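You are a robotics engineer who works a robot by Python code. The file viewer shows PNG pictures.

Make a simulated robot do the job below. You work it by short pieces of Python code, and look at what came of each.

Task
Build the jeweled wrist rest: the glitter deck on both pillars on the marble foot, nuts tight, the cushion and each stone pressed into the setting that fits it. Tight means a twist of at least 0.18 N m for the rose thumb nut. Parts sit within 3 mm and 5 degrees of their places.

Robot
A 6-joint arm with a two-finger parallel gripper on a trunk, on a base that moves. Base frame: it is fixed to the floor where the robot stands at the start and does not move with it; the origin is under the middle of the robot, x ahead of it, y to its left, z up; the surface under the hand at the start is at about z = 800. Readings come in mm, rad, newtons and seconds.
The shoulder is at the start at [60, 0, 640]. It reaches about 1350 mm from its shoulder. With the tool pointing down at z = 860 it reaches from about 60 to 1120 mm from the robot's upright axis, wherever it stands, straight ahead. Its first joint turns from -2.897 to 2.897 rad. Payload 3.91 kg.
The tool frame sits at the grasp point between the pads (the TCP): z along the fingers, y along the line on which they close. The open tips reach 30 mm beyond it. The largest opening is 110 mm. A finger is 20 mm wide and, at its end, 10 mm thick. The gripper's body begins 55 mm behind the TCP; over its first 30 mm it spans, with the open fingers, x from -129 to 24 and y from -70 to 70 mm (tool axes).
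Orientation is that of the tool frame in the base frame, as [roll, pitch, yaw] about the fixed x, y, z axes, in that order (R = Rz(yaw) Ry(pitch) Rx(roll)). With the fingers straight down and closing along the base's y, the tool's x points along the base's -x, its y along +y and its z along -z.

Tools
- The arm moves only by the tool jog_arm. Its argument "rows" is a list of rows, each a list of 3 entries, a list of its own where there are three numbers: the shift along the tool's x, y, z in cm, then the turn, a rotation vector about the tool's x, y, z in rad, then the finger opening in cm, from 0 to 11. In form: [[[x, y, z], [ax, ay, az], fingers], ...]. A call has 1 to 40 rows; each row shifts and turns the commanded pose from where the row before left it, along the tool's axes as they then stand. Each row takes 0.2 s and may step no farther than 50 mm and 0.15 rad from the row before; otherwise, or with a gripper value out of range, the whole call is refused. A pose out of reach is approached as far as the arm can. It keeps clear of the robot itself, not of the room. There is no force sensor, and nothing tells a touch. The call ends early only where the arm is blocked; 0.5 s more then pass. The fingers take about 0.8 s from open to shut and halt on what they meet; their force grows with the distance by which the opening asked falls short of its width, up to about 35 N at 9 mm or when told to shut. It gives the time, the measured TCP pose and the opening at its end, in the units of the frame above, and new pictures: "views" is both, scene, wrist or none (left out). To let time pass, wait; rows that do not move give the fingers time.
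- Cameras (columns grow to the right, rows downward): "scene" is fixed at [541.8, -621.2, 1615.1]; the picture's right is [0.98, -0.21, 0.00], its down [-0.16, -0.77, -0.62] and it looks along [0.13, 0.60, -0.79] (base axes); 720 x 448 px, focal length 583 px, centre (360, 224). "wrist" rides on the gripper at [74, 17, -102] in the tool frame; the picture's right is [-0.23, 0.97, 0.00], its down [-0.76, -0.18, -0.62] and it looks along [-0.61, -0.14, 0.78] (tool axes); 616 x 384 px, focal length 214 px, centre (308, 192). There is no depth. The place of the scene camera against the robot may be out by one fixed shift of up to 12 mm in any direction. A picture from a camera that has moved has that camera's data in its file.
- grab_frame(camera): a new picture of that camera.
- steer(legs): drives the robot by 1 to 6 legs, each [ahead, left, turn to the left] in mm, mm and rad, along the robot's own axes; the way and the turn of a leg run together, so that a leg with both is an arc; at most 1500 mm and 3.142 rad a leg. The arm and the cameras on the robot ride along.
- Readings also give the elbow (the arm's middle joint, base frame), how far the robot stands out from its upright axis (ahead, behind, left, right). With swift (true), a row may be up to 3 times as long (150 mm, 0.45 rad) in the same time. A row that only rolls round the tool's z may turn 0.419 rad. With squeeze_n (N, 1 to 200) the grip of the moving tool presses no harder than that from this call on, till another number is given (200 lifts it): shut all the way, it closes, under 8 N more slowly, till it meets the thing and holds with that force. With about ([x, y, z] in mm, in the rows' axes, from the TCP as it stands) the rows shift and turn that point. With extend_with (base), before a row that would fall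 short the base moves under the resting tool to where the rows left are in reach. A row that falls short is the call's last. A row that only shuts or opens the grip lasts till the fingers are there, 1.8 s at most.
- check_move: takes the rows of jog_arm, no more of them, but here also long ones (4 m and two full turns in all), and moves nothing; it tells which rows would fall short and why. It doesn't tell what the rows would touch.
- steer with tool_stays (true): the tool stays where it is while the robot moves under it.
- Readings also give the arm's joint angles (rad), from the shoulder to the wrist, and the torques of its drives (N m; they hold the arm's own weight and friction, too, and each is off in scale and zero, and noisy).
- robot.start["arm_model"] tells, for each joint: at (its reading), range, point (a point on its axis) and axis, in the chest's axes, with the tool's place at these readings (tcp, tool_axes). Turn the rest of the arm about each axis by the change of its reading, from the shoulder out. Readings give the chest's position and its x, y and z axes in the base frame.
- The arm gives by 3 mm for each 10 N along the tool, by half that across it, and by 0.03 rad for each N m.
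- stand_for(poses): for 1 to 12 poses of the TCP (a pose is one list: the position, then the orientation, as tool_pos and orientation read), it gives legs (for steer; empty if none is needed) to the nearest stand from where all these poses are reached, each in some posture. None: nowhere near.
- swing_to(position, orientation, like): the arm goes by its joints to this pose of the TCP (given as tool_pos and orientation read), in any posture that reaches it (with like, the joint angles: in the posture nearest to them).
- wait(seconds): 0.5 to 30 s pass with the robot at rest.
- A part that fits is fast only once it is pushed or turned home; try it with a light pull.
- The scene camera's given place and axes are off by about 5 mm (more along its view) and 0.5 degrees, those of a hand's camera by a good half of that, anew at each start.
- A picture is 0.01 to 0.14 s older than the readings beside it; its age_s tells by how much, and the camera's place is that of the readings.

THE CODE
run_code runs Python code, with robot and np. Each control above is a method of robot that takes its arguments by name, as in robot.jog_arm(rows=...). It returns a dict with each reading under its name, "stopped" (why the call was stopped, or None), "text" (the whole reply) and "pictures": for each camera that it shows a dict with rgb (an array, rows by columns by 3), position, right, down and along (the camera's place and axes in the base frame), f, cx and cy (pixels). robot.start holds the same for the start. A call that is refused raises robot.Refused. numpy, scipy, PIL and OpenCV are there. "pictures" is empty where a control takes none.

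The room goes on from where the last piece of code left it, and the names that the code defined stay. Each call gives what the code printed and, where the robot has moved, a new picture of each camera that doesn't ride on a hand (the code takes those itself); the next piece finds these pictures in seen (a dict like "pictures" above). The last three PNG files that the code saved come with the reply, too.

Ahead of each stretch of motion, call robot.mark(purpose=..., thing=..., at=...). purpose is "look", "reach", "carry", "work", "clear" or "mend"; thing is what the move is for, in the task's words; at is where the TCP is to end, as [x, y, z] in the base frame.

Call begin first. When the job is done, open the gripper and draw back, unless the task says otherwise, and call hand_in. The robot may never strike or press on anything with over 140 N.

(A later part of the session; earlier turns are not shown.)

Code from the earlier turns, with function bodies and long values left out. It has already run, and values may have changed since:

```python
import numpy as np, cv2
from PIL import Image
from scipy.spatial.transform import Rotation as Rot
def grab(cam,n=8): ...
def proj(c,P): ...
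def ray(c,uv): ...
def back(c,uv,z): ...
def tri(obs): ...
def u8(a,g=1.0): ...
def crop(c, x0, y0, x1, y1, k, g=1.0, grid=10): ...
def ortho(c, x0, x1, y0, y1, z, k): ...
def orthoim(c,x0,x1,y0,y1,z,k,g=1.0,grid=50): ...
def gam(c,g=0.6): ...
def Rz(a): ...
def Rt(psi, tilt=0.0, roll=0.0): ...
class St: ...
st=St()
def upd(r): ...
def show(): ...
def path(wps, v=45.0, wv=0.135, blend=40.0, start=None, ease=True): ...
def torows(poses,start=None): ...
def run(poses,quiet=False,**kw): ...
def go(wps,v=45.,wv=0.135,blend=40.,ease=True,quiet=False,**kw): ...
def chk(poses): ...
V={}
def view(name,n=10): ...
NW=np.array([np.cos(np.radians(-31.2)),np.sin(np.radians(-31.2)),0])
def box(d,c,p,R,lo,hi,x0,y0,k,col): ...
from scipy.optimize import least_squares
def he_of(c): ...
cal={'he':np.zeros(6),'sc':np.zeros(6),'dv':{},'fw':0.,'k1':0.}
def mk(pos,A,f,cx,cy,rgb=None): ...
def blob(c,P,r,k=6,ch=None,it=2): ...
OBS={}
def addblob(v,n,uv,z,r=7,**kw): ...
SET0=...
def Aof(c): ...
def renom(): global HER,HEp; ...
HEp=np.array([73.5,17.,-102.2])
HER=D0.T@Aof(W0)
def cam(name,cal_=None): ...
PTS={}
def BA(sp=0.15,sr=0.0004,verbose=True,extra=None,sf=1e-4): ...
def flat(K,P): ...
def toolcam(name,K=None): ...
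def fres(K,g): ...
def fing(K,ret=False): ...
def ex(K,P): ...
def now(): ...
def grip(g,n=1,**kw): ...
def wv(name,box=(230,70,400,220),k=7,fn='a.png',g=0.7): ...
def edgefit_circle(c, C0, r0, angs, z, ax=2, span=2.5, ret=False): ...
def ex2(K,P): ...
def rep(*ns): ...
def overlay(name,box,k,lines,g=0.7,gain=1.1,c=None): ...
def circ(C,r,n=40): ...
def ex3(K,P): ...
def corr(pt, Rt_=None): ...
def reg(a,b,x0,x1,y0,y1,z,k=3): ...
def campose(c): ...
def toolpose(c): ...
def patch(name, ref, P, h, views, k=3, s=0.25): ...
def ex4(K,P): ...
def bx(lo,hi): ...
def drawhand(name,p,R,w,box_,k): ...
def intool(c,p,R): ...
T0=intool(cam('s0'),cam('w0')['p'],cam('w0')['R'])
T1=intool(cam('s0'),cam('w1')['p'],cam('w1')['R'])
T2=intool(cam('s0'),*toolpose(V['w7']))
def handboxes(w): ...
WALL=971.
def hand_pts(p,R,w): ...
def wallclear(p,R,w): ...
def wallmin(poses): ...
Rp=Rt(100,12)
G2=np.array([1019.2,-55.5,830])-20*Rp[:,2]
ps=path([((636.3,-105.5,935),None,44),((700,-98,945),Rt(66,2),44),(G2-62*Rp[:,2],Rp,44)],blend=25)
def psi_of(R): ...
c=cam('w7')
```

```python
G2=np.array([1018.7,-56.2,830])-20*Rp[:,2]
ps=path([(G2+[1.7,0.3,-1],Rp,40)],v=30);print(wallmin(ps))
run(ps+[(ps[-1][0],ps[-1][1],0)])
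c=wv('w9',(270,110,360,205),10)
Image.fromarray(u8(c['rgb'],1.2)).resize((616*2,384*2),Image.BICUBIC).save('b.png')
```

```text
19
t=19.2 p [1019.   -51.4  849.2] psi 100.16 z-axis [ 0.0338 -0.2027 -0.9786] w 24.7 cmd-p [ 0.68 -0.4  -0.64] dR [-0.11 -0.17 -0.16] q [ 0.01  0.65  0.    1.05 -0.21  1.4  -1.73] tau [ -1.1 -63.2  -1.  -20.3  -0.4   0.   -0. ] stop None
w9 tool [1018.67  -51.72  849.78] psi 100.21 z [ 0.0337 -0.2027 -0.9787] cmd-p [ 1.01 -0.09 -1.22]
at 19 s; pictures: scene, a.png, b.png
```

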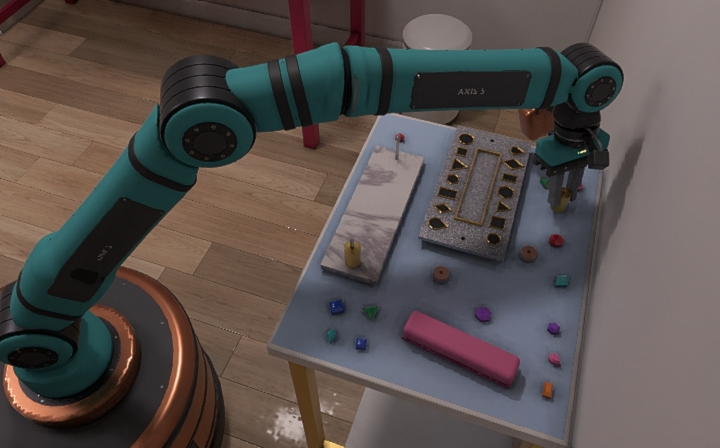

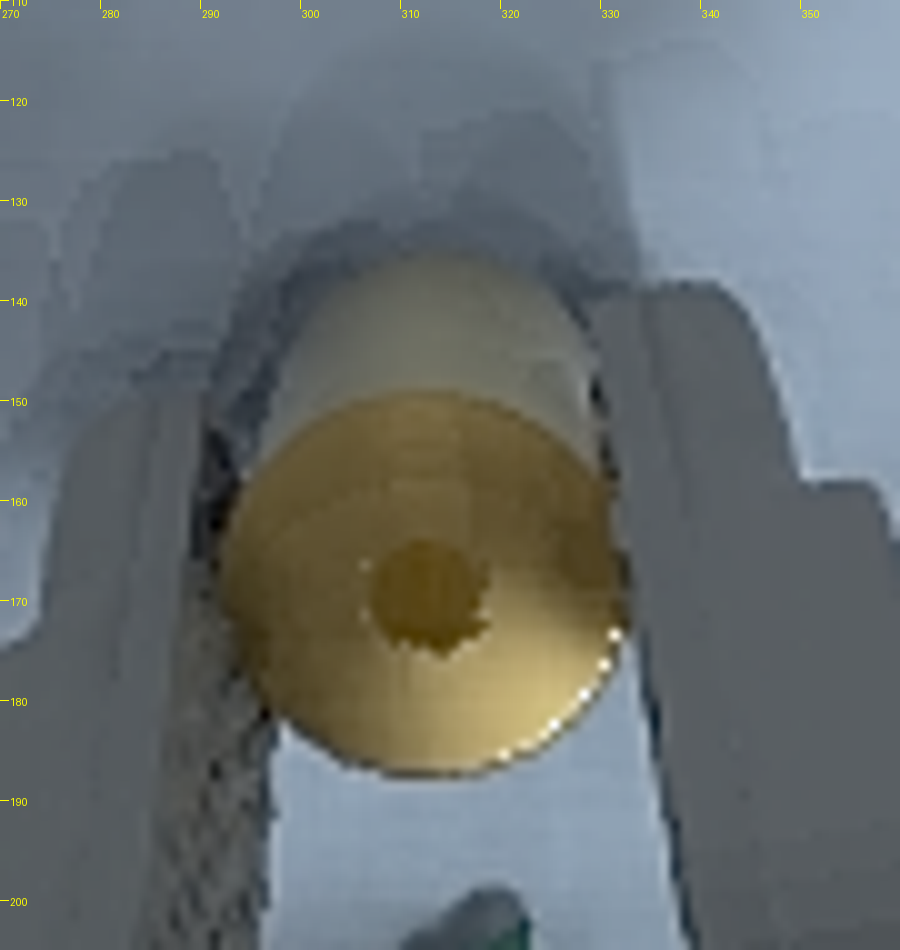

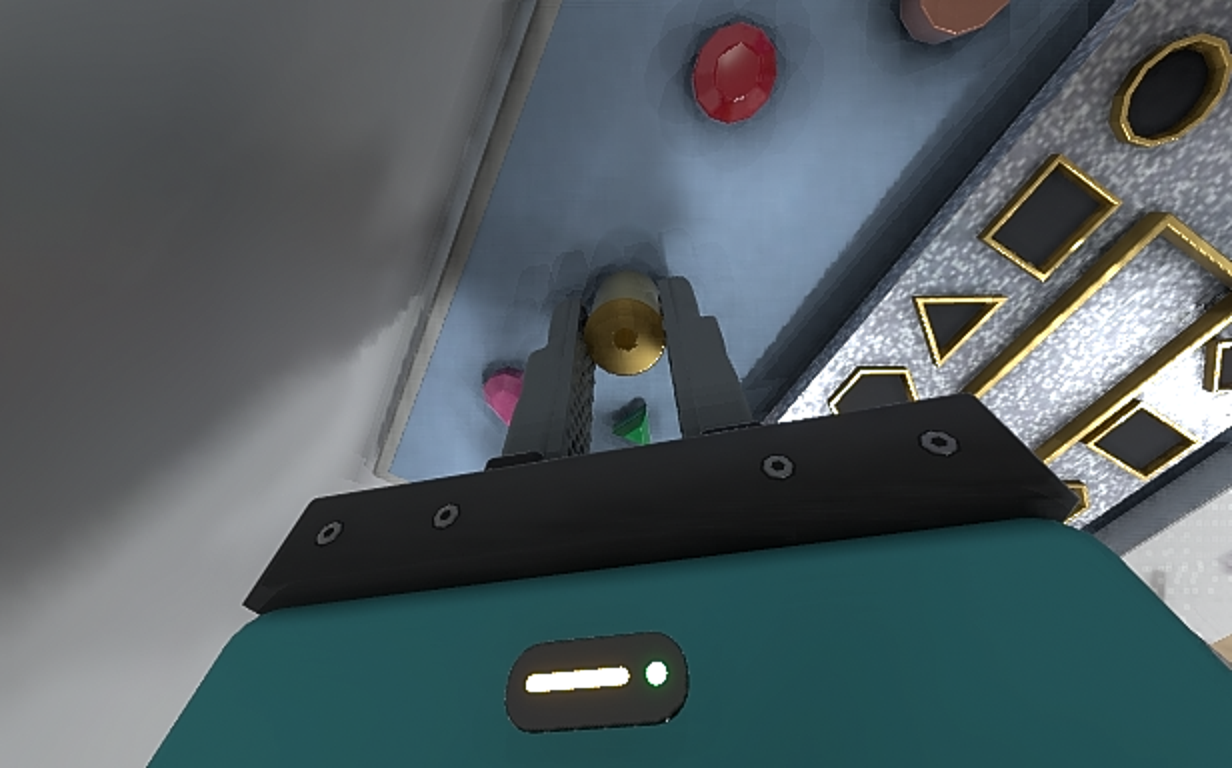

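```python
def vcam(p,R): return mk(p+R@(HEp+cal['he'][:3]),R@Rot.from_rotvec(cal['he'][3:]).as_matrix()@HER,213.7,308.,192.)
def occl(w,held=0):
    m=np.zeros((384,616),np.uint8);tc=vcam(np.zeros(3),np.eye(3))
    cv2.fillPoly(m,[np.array([(155,247),(486,195),(541,247),(541,260),(616,335),(616,384),(70,384),(120,302)],np.int32)],1)
    H=handboxes(w)
    for n in('f1','f2','g1','g2'): cv2.fillConvexPoly(m,cv2.convexHull(proj(tc,H[n]).astype(np.int32)),1)
    if held: cv2.circle(m,(312,155),22,1,-1)
    return m
def vis(p,R,w,P,held=0):
    u=proj(vcam(np.array(p,float),R),np.array(P,float));m=occl(w,held)
    return [(tuple(x.round().astype(int).tolist()),bool(0<=x[0]<616 and 0<=x[1]<384 and not m[int(x[1]),int(x[0])])) for x in u]
sF=PTS['sFb'];mid=(PTS['hN']+PTS['hF'])/2
for p,psi in [((880,30,950),80),((840,55,955),72),((815,75,955),68),((800,90,955),65),((850,70,955),72)]:
    print(p,vis(p,Rt(psi,12),24,[sF,sF+[0,0,62],mid,mid+25*NW,mid-25*NW,PTS['hF']],1))
```

```text
(880, 30, 950) [((433, 155), True), ((465, 175), True), ((301, 116), True), ((278, 112), True), ((323, 119), True), ((289, 210), False)]
(840, 55, 955) [((395, 136), True), ((417, 151), True), ((257, 117), True), ((235, 116), True), ((279, 117), True), ((266, 210), False)]
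(815, 75, 955) [((368, 129), True), ((383, 142), True), ((228, 119), True), ((207, 120), True), ((249, 118), True), ((248, 211), True)]
(800, 90, 955) [((350, 124), True), ((359, 135), True), ((210, 121), True), ((189, 124), True), ((231, 119), True), ((238, 212), True)]
(850, 70, 955) [((399, 120), True), ((423, 131), True), ((256, 99), True), ((233, 99), True), ((278, 99), True), ((265, 198), False)]
at 19 s; pictures: none, as the robot has not moved
```

```python
robot.mark(purpose='carry',thing='pillar',at=[765,108,864])
ps=path([(st.cp+[-8,5,55],Rp,0),((940,0,945),Rt(88,12),0),((822,68,950),Rt(68,12),0)],blend=30);print(wallmin(ps))
run(ps)
c=wv('w10',(170,60,420,230),6)
Image.fromarray(u8(c['rgb'],1.2)).resize((616*2,384*2),Image.BICUBIC).save('b.png')
```

```text
23
t=21.8 p [820.3  68.6 951.9] psi 67.94 z-axis [-0.0789 -0.1961 -0.9774] w 24.7 cmd-p [ 1.7 -0.6 -1.9] dR [ 0.2  -0.05  0.06] q [-0.14  0.32  0.    1.39 -0.18  1.53 -1.03] tau [ -0.3 -49.1  -1.2 -21.8  -0.7   0.2   0. ] stop None
w10 tool [820.2   68.93 952.11] psi 68.03 z [-0.0784 -0.1952 -0.9776] cmd-p [ 1.8  -0.93 -2.11]
at 22 s; pictures: scene, a.png, b.png
```

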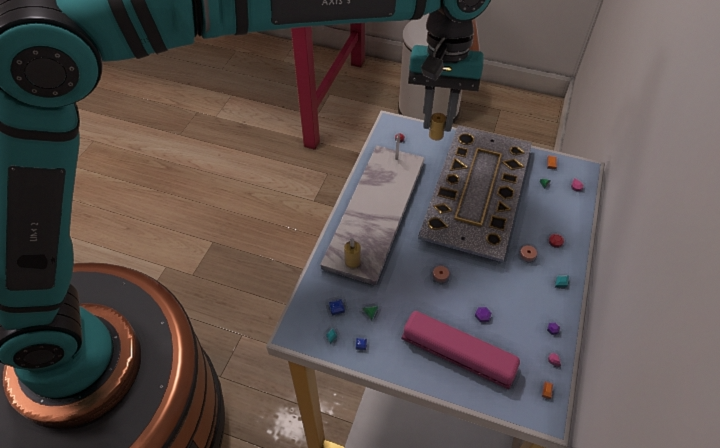

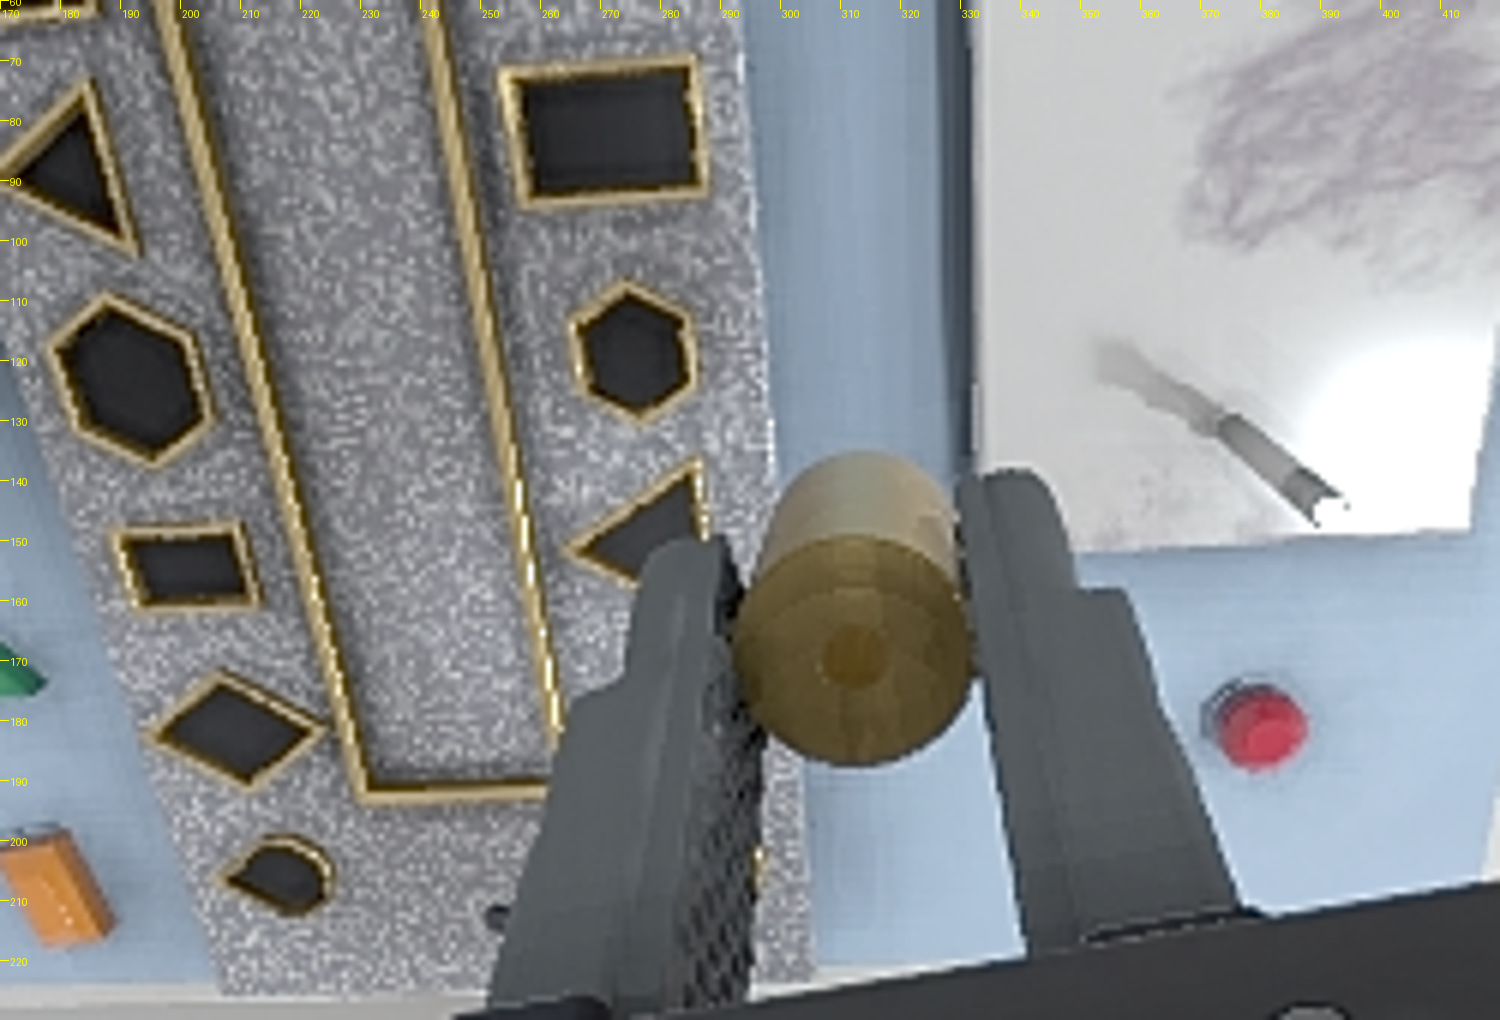

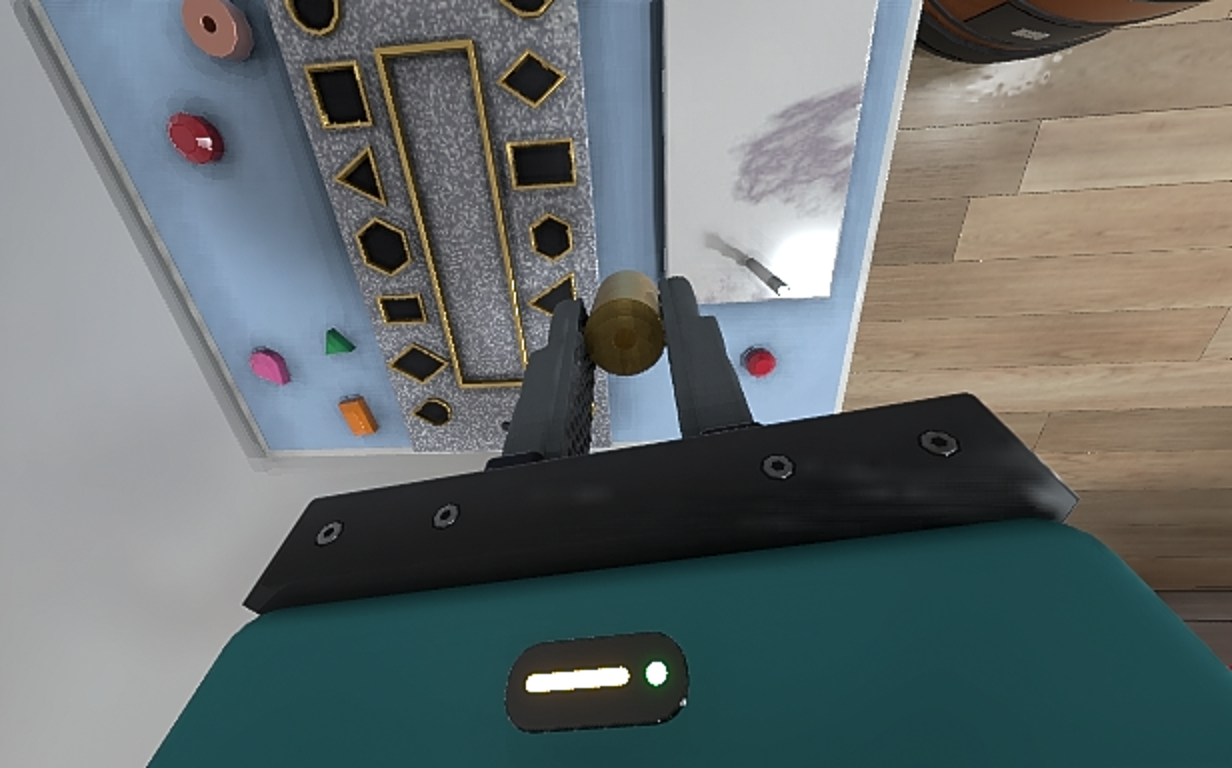

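```python
c=cam('w10')
OBS[('w10','nut2')]=(blob(c,PTS['nut2'],7,ch=1)[0],.3)
for n in ('sqL','triS','hexL','rhS','rectL','hexS','rectS','rhL','dropS'):
    u,P,d=blob(c,PTS[n],19,ch=0);OBS[('w10',n)]=(u,.4)
OBS[('w10','fFL')]=(np.array([415.2,147.8]),.4)
patch('m3','w10',(722,75,816.2),18,['w0','s0','w1']);
c=cam('w9')
for n in ('sqL','triS','roundS','rectL'):
    u,P,d=blob(c,PTS[n],19,ch=0);OBS[('w9',n)]=(u,.8)
OBS[('w10','sFb')]=(np.array([375.2,131.3]),.4);OBS[('w10','sF')]=(np.array([392.3,146.2]),.6)
OBS[('s0','sF')]=(np.array([398.3,135.6]),.8)
BA(sp=.5,sr=.001,extra=ex4,verbose=False);rep('sF','sFb','sNb','sN','hN','hF','fFL','m3','hexS','hexL')
s=PTS['sF'];zf=PTS['sFb'][2]
L=[circ(s,1.5),circ((s[0],s[1],zf),2.5),circ((s[0],s[1],s[2]-3),2.5),circ((s[0],s[1],s[2]-18),2.5)]
overlay('w10',(365,120,405,155),22,L).save('a.png')
# held pillar, in a frame that was the world's at the grasp
c9=cam('w9')
def ascam(name,ref):
    a=cam(ref);b=dict(a);b['rgb']=V[name]['rgb'];return b
for v in ('w9','w10'):
    cc=ascam(v,'w9');print(edgefit_circle(cc,(1018.7,-56),13,np.arange(0,360,5),PTS['p2'][2]),edgefit_circle(cc,(1018.7,-56),13,np.arange(-130,-30,4),PTS['p2'][2]-39.5))
print(c9['p'])
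```

```text
m3 w0 0.95 0.5 -0.19
m3 s0 0.85 0.02 0.62
m3 w1 0.95 0.62 -0.25
cost 84.8 dof 227 he [ 0.59 -3.09 -2.77] [0.02 0.03 0.12] sd [0.54 0.24 0.95] [0.06 0.08 0.06] sc [-5.2 -5.5 -9.9] [-0.53  0.05  0.02] fw 0.0
sF [762.79 103.94 879.14] w10[-0.2 -0.9] s0[ 0.3 -0.7]
sFb [762.78 103.92 816.24] s0[0.1 0.5] w0[ 0.2 -0.3] w10[0.2 0.1]
sNb [ 635.71 -104.82  816.36] s0[0.1 0.1] w0[0.5 0.1] w4[ 0.1 -0.1] w5[ 0.2 -0.1]
sN [ 635.7  -104.81  879.14] s0[0.1 0.1] w0[-1.1  0.8]
hN [ 824.41 -101.17  822.6 ] s0[0.1 0.1] w0[0.2 0.1] w1[0.  0.1] w2[0. 0.] w3[-0. -0.] w4[-0.1 -0.1] w5[ 0. -0.] w8[0.1 0. ]
hF [951.25 107.7  822.65] s0[0.2 0.2] w0[ 0.2 -0.1] w1[0.1 0. ]
fFL [733.28 147.35 816.15] s0[0.2 0.2] w0[-0.7  0.4] w10[0.3 0.3]
m3 [722.35  74.94 816.4 ] w10[-0.1  0. ] w0[ 0.  -0.1] s0[0.2 0.2] w1[ 0.1 -0.1]
hexS [847.03  28.   825.11] s0[-0.2 -0.4] w0[-0.  0.] w1[ 0. -0.] w10[-0.2 -0.1]
hexL [928.88 -21.9  825.34] s0[-0.1 -0.2] w0[-0.1  0. ] w1[-0.1 -0.1] w8[-0.2 -0.2] w10[0.1 0.1]
(array([1019.49951059,  -56.31652987,  841.33797067]), np.float64(12.849985783724337), np.float64(0.18740704273539066)) (array([1018.89701547,  -54.51490936,  801.83797067]), np.float64(14.117361768736563), np.float64(0.16165547507384304))
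(array([1019.54695331,  -56.20165068,  841.33797067]), np.float64(12.872912813874473), np.float64(0.10833892807983148)) (array([1019.29542862,  -56.41057118,  801.83797067]), np.float64(12.689496713812343), np.float64(0.0863055602928835))
[1018.68505863  -51.60338019  849.82996966]
at 22 s; pictures: a.png
```

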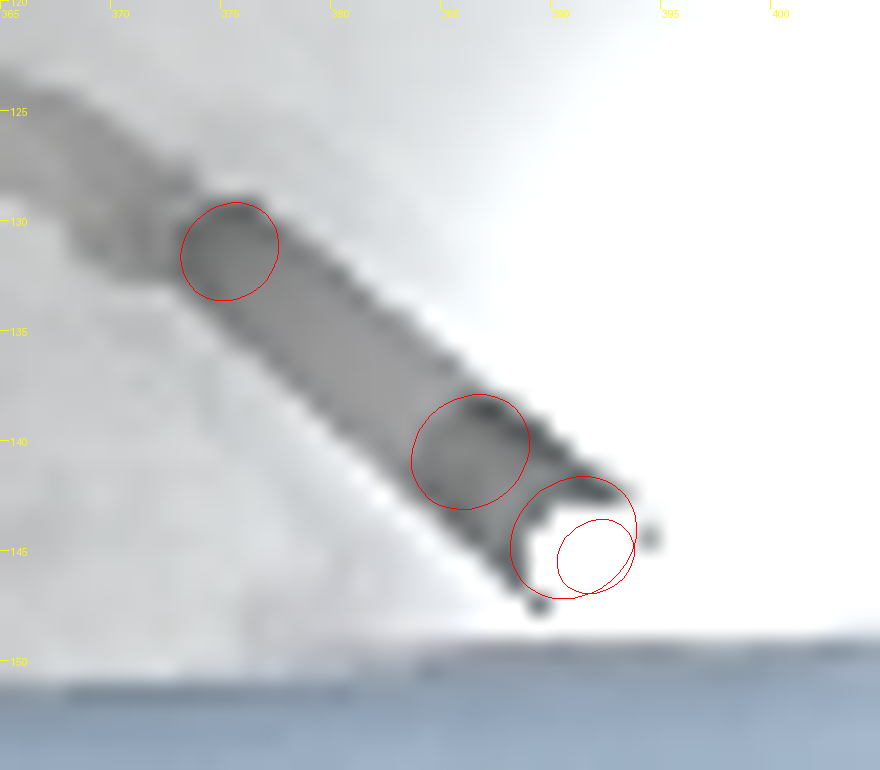

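```python
c9=cam('w9');pb=c9['R'].T@(np.array([1019.4,-56.3,801.8])-c9['p']);up9=c9['R'].T@np.array([0,0,1.]);print(pb,up9)
Rq=Rt(59,12);print(Rq@up9)
tgt=np.array([762.8,103.9,885])-Rq@pb;print(tgt)
go([(tgt+[1.0,0.5,8],Rq,0),(tgt+[1.0,0.5,-1.5],Rq,0)],v=30,blend=10)
c=wv('w11',(230,60,400,210),7)
def localize(name,obs,sp=.5,sr=.001):
    # obs: list of (P,uv,sigma)
    P=np.array([o[0] for o in obs]);U=np.array([o[1] for o in obs]);S=np.array([o[2] for o in obs])[:,None]
    def res(x):
        K=dict(cal);K['dv']={name:x};e=((proj(cam(name,K),P)-U)/S).ravel()
        return np.concatenate([x[:3]/sp,x[3:]/sr,np.sign(e)*np.sqrt(8*(np.sqrt(1+e*e/4)-1))])
    s=least_squares(res,np.zeros(6),x_scale=[1,1,1,.002,.002,.002]);cal['dv'][name]=s.x
    print(name,'dv',s.x[:3].round(2),(s.x[3:]*1000).round(1),'res',np.abs(proj(cam(name),P)-U).max(1).round(2));return cam(name)
def pobs(ref,v,P,h,k=3,s=.2):
    P=np.array(P,float);cc,dx,dy=reg(ref,v,P[0]-h,P[0]+h,P[1]-h,P[1]+h,P[2],k);print('patch',P.round(),round(cc,2),round(dx,2),round(dy,2))
    return (P,proj(cam(v),P+[dx,dy,0]),s)
obs=[pobs('w10','w11',P,h) for P,h in [((722,75,816.3),18),((847,28,826),16),((828,-2,826),18),((865,59,826),17),((929,-22,826),18)]]
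c=localize('w11',obs);print('bore',c['p']+c['R']@pb,c['R']@up9)
```

```text
[-5.22918321e+00 -1.00207263e-02  4.79802345e+01] [ 0.20563452  0.00286952 -0.97862465]
[-0.00126138  0.00347219  0.99999318]
[765.29487606 108.07162731 933.01895963]
t=23.3 p [764.  108.7 932.4] psi 59.28 z-axis [-0.106  -0.1795 -0.978 ] w 24.7 cmd-p [ 2.29 -0.13 -0.88] dR [ 0.04  0.01 -0.28] q [-0.2   0.25  0.    1.53 -0.15  1.5  -0.82] tau [ -2.1 -43.4  -0.9 -20.8  -0.4   0.1   0.1] stop None
w11 tool [763.6  108.71 933.13] psi 59.27 z [-0.1059 -0.1769 -0.9785] cmd-p [ 2.69 -0.14 -1.61]
patch [722.  75. 816.] 0.99 -0.21 0.01
patch [847.  28. 826.] 0.87 -0.34 0.25
patch [828.  -2. 826.] 0.9 -0.19 0.32
patch [865.  59. 826.] 0.54 0.01 0.42
patch [929. -22. 826.] 0.87 -0.1 0.56
w11 dv [ 0.18 -0.19  0.1 ] [-0.2 -0.1 -0.9] res [0.16 0.13 0.04 0.2  0.15]
bore [761.32693227 104.42522919 885.20278175] [-0.00176786  0.00179248  0.99999683]
at 23 s; pictures: scene, a.png
```

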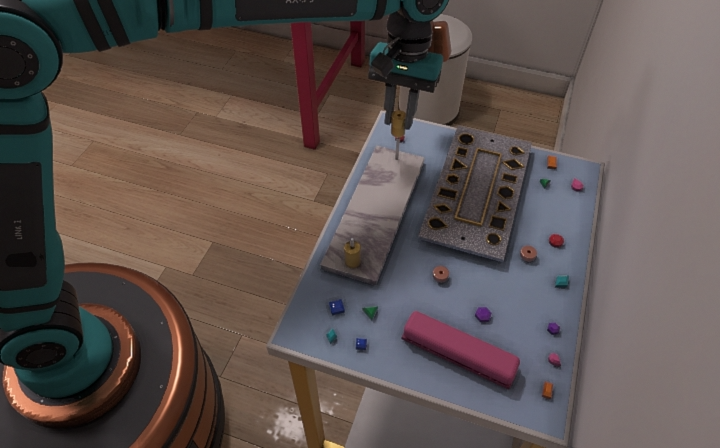

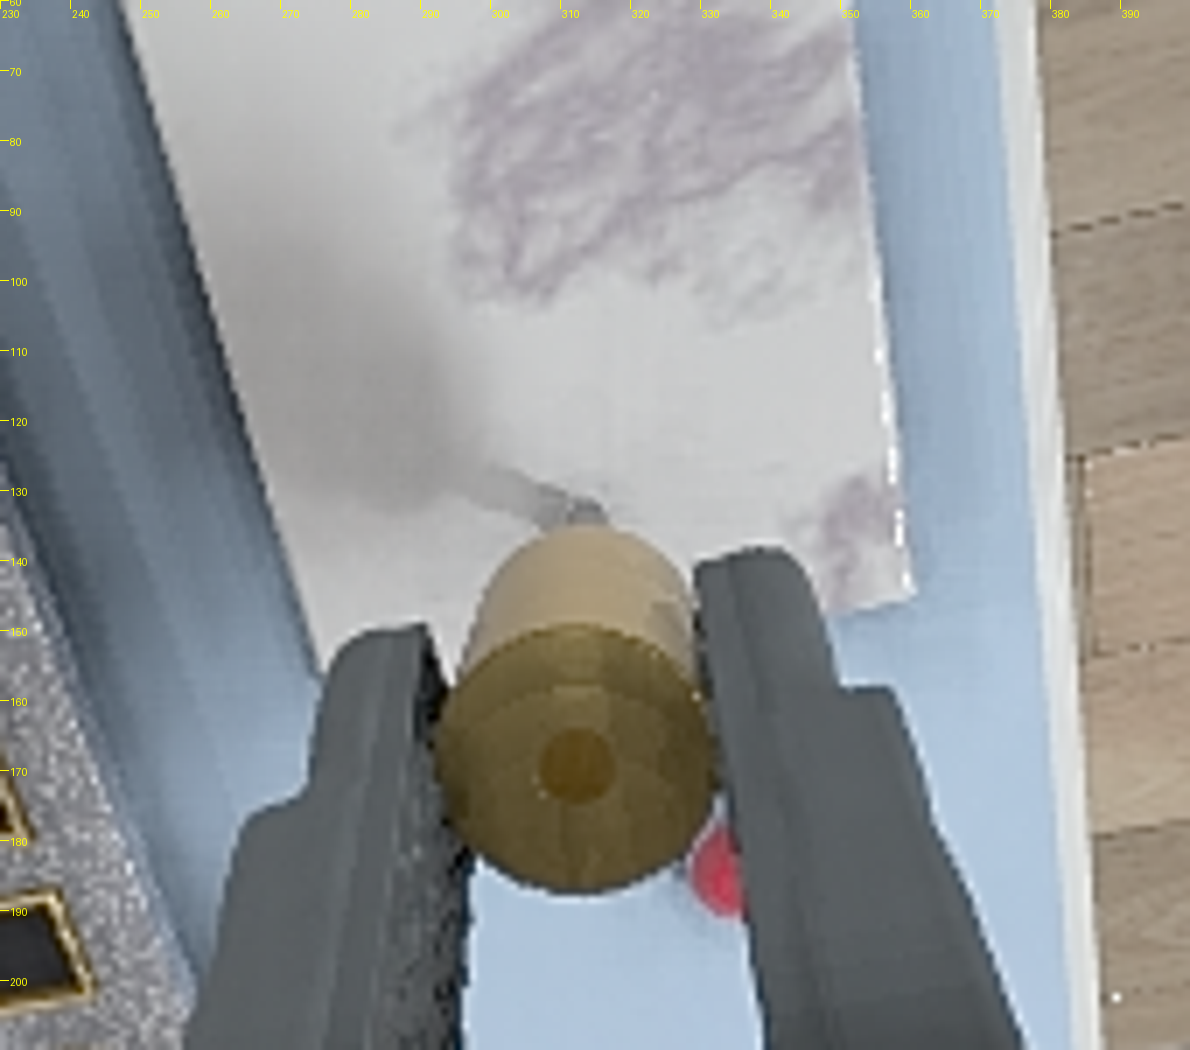

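```python
p0=st.cp.copy();tau0=st.tau.copy();z0=cam('w11')['p'][2]
go([(p0+[1.5,-0.5,-2.5],None,0),(p0+[1.5,-0.5,-14],None,0)],v=3,blend=1,ease=False)
print(st.tau-tau0)
if abs(st.tau[3]-tau0[3])<2.5 and st.p[2]-st.cp[2]<3.2:
    zt=816.3+(z0-885.2)
    go([((st.cp[0]-0.5,st.cp[1],zt-2.3),None,0)],v=15);print(zt,st.tau-tau0)
c=wv('w12',(270,110,360,205),10)
```

```text
t=24.6 p [767.7 108.  919. ] psi 59.28 z-axis [-0.106  -0.1795 -0.978 ] w 24.7 cmd-p [ 0.09  0.07 -1.48] dR [ 0.04  0.01 -0.28] q [-0.2   0.26  0.    1.54 -0.16  1.48 -0.81] tau [ -1.7 -42.1  -1.  -20.5  -0.4   0.    0.2] stop None
[ 0.39  1.26 -0.09  0.26  0.05 -0.04  0.03]
t=26.2 p [766.1 108.3 865.2] psi 59.28 z-axis [-0.106  -0.1795 -0.978 ] w 24.7 cmd-p [ 1.19 -0.23 -3.17] dR [ 0.04  0.01 -0.28] q [-0.2   0.27  0.    1.62 -0.16  1.39 -0.8 ] tau [ -0.2 -41.6  -0.6 -19.5  -0.1  -0.1   0. ] stop None
864.3298948346647 [ 1.84  1.78  0.34  1.3   0.35 -0.16 -0.12]
w12 tool [765.89 107.8  865.59] psi 59.32 z [-0.1055 -0.1783 -0.9783] cmd-p [ 1.4   0.27 -3.56]
at 26 s; pictures: scene, a.png
```

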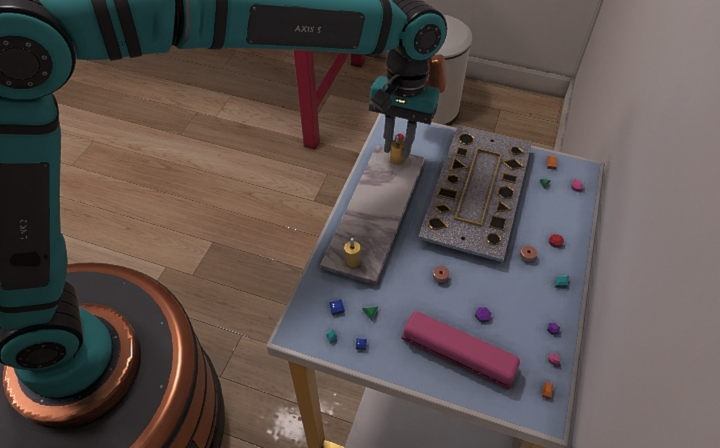

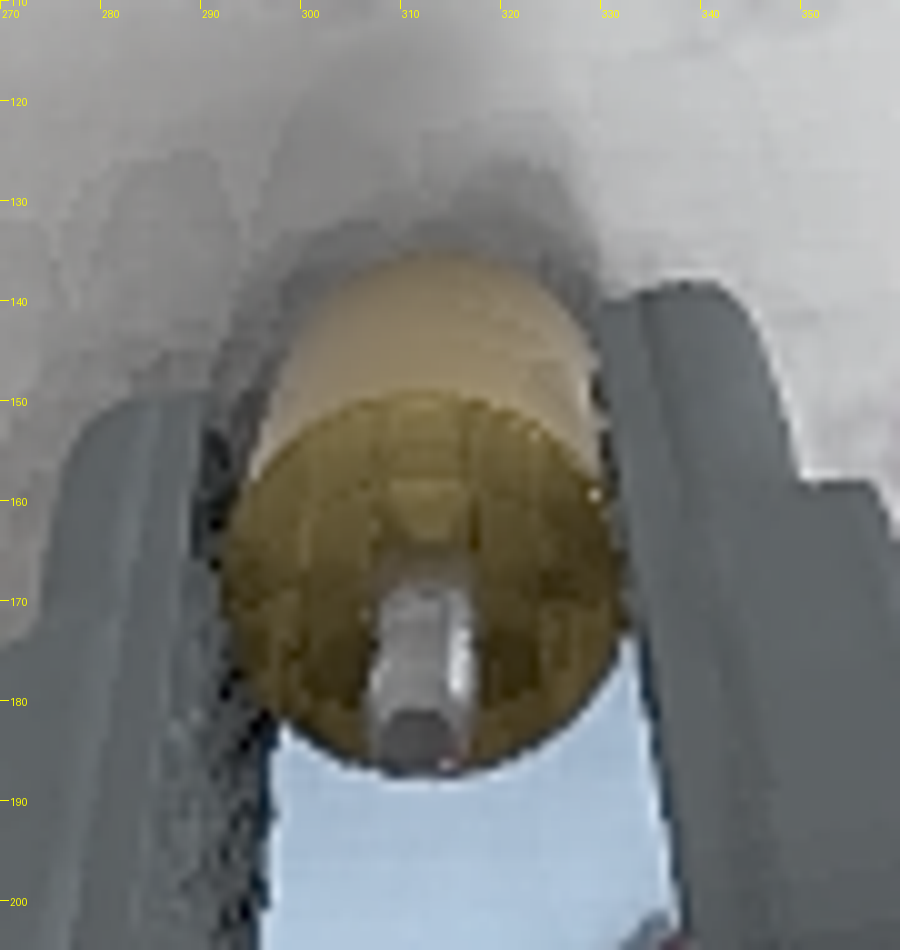

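```python
def frame_from(a,b,z):
    u=np.array(b,float)-np.array(a,float);u[2]=0;u/=np.linalg.norm(u);v=np.array([-u[1],u[0],0]);o=(np.array(a)+np.array(b))/2;o[2]=z
    return o,np.stack([u,v,[0,0,1.]],1)
DK0=frame_from(PTS['hN'],PTS['hF'],822.6);print(DK0[0],np.degrees(np.arctan2(DK0[1][1,0],DK0[1][0,0])))
def inframe(c,Fr): 
    q=intool(c,*Fr);q['rgb']=c['rgb'];return q
for n in SET0: print(n,(DK0[1].T@(PTS[n]-DK0[0])).round(1))
ims=[np.array(orthoim(gam(inframe(cam(v),DK0),.7),-150,150,-75,75,3.5,5,1.1,grid=10 if 0 else 20)) for v in ('w10','w8')]
Image.fromarray(np.concatenate(ims,0)).save('a.png')
ims=[np.array(orthoim(gam(inframe(cam(v),DK0),.7),-150,150,-75,75,3.5,5,1.1,grid=20)) for v in ('w9','w12')]
Image.fromarray(np.concatenate(ims,0)).save('b.png')
for v in ('w8','w9','w10','w11','w12'):print(v,inframe(cam(v),DK0)['position'].round())
```

```text
[887.82933059   3.26635295 822.6       ] 58.73085393005675
roundL [107.7  47.9   2.7]
sqS [72.2 48.   2.7]
triL [35.7 48.   2.7]
hexS [-0.  47.7  2.5]
rectL [-36.1  48.2   2.9]
rhS [-72.2  48.    2.8]
dropL [-108.1   49.5    2.8]
dropS [107.8 -47.2   2.5]
rhL [ 71.9 -48.3   2.6]
rectS [ 36.  -48.2   2.6]
hexL [ -0.2 -48.2   2.7]
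triS [-36.  -47.9   2.6]
sqL [-72.3 -48.    2.6]
roundS [-108.2  -48.1    2.6]
w8 [ -18. -152.  206.]
w9 [ -26. -164.  144.]
w10 [-30.  97. 247.]
w11 [-25. 174. 228.]
w12 [-24. 172. 160.]
at 26 s; pictures: a.png, b.png
```

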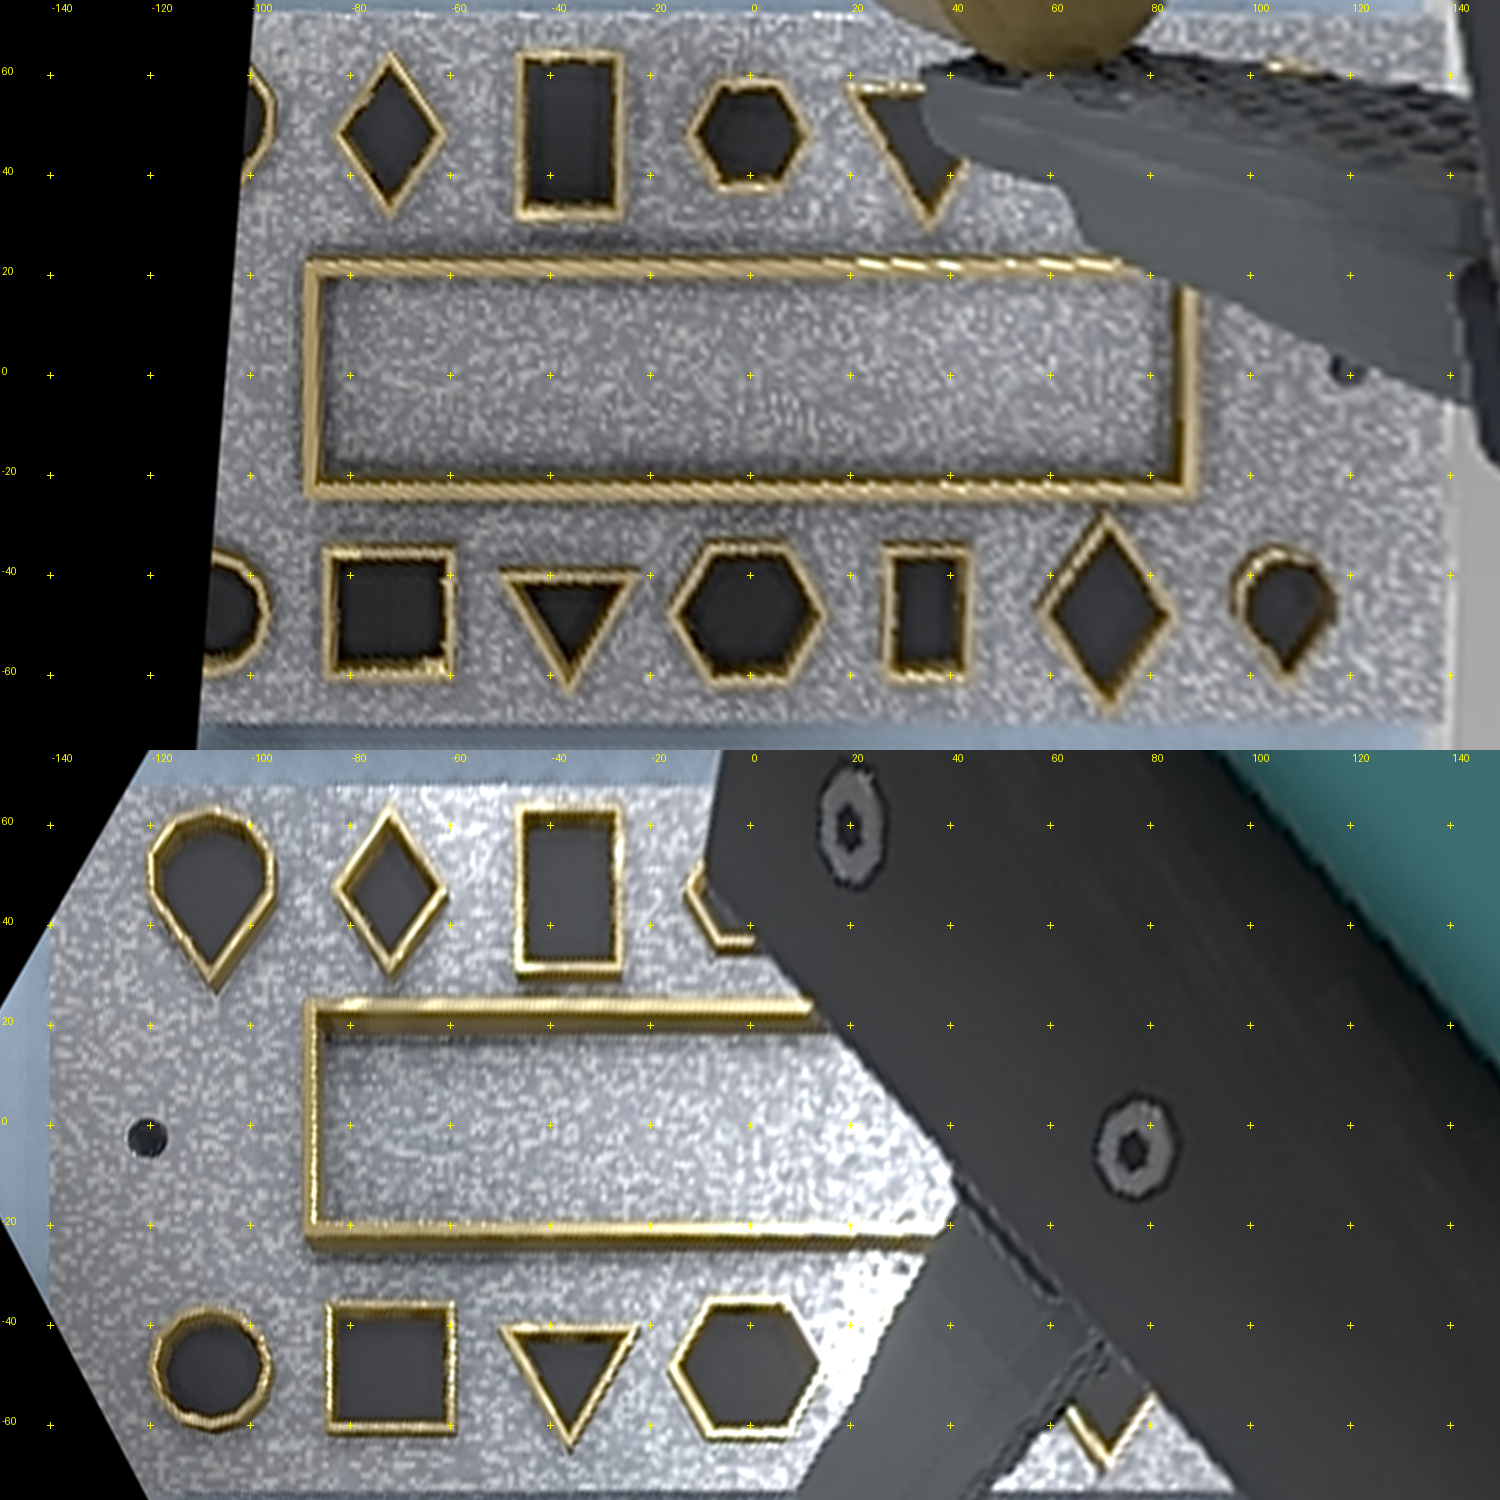

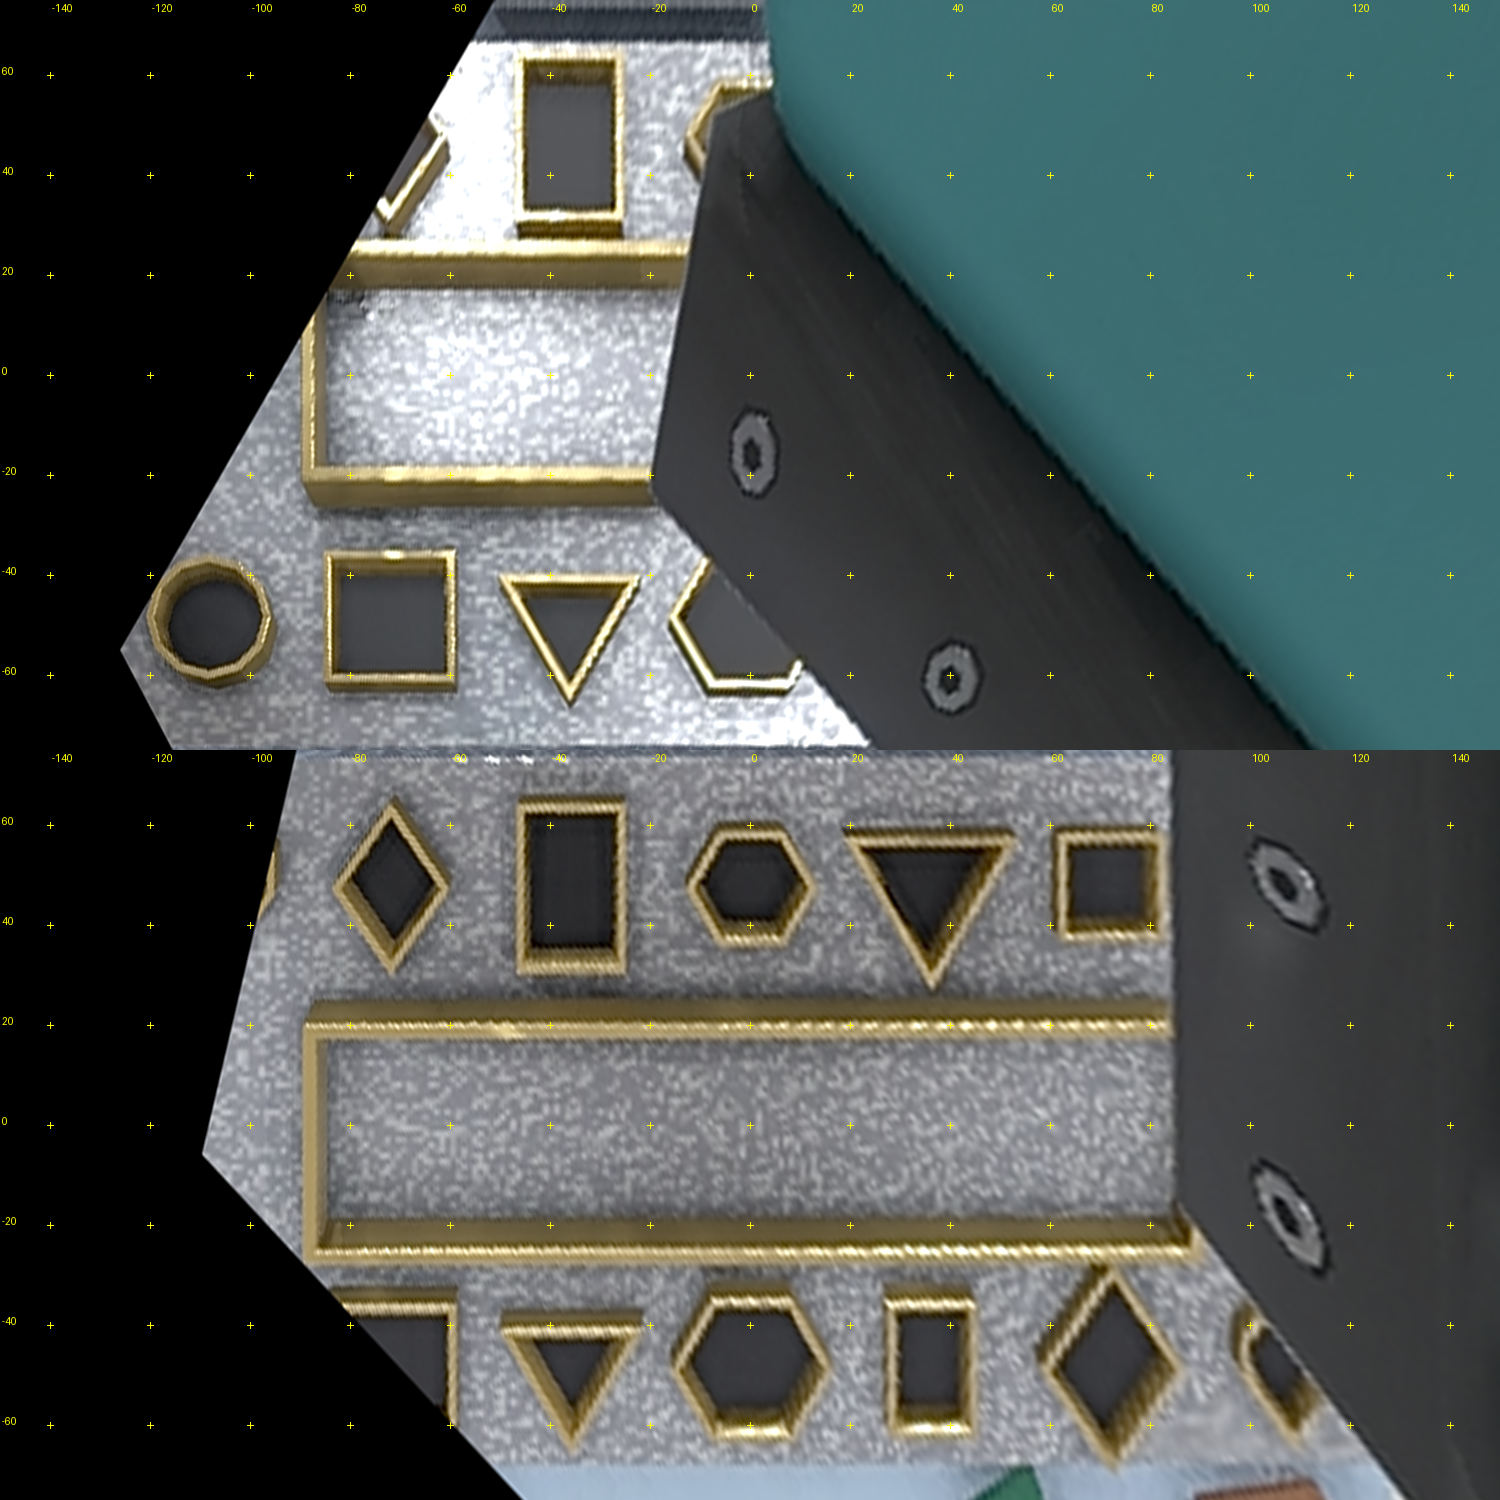

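```python
robot.mark(purpose='clear',thing='pillar',at=[767,108,925])
grip(49,quiet=True)
o,B=DK0;Gd=o+0.6*B[:,1]
robot.mark(purpose='reach',thing='glitter deck',at=[float(Gd[0]),float(Gd[1]),853])
Rd=Rt(58.73);OFF=np.array([1.3,0.3,-1.7])
ps=path([(st.cp+[0,0,72],None,49),((865,22,925),Rd,49),(np.array([*Gd[:2],885])+OFF,Rd,49),(np.array([*Gd[:2],867])+OFF,Rd,49)],blend=22,v=42)
print([np.round(p[0]) for p in ps])
run(ps)
c=wv('w13',(210,70,420,220),7)
Image.fromarray(u8(c['rgb'],1.2)).resize((616*2,384*2),Image.BICUBIC).save('b.png')
```

```text
[array([767., 108., 880.]), array([767., 108., 916.]), array([781.,  96., 933.]), array([808.,  72., 930.]), array([835.,  48., 928.]), array([861.,  26., 923.]), array([880.,  11., 899.]), array([888.,   4., 877.]), array([889.,   4., 865.])]
t=29.9 p [887.2   2.5 867.4] psi 58.82 z-axis [-5.e-04  3.e-04 -1.e+00] w 48.8 cmd-p [ 1.42  1.38 -2.1 ] dR [-0.02 -0.03 -0.09] q [-0.    0.41  0.    1.4   0.    1.32 -1.02] tau [ -1.7 -51.7  -0.7 -20.4  -0.4  -0.    0.1] stop None
w13 tool [886.49   2.67 867.27] psi 58.87 z [ 8.e-04  2.e-04 -1.e+00] cmd-p [ 2.12  1.21 -1.97]
at 30 s; pictures: scene, a.png, b.png
```

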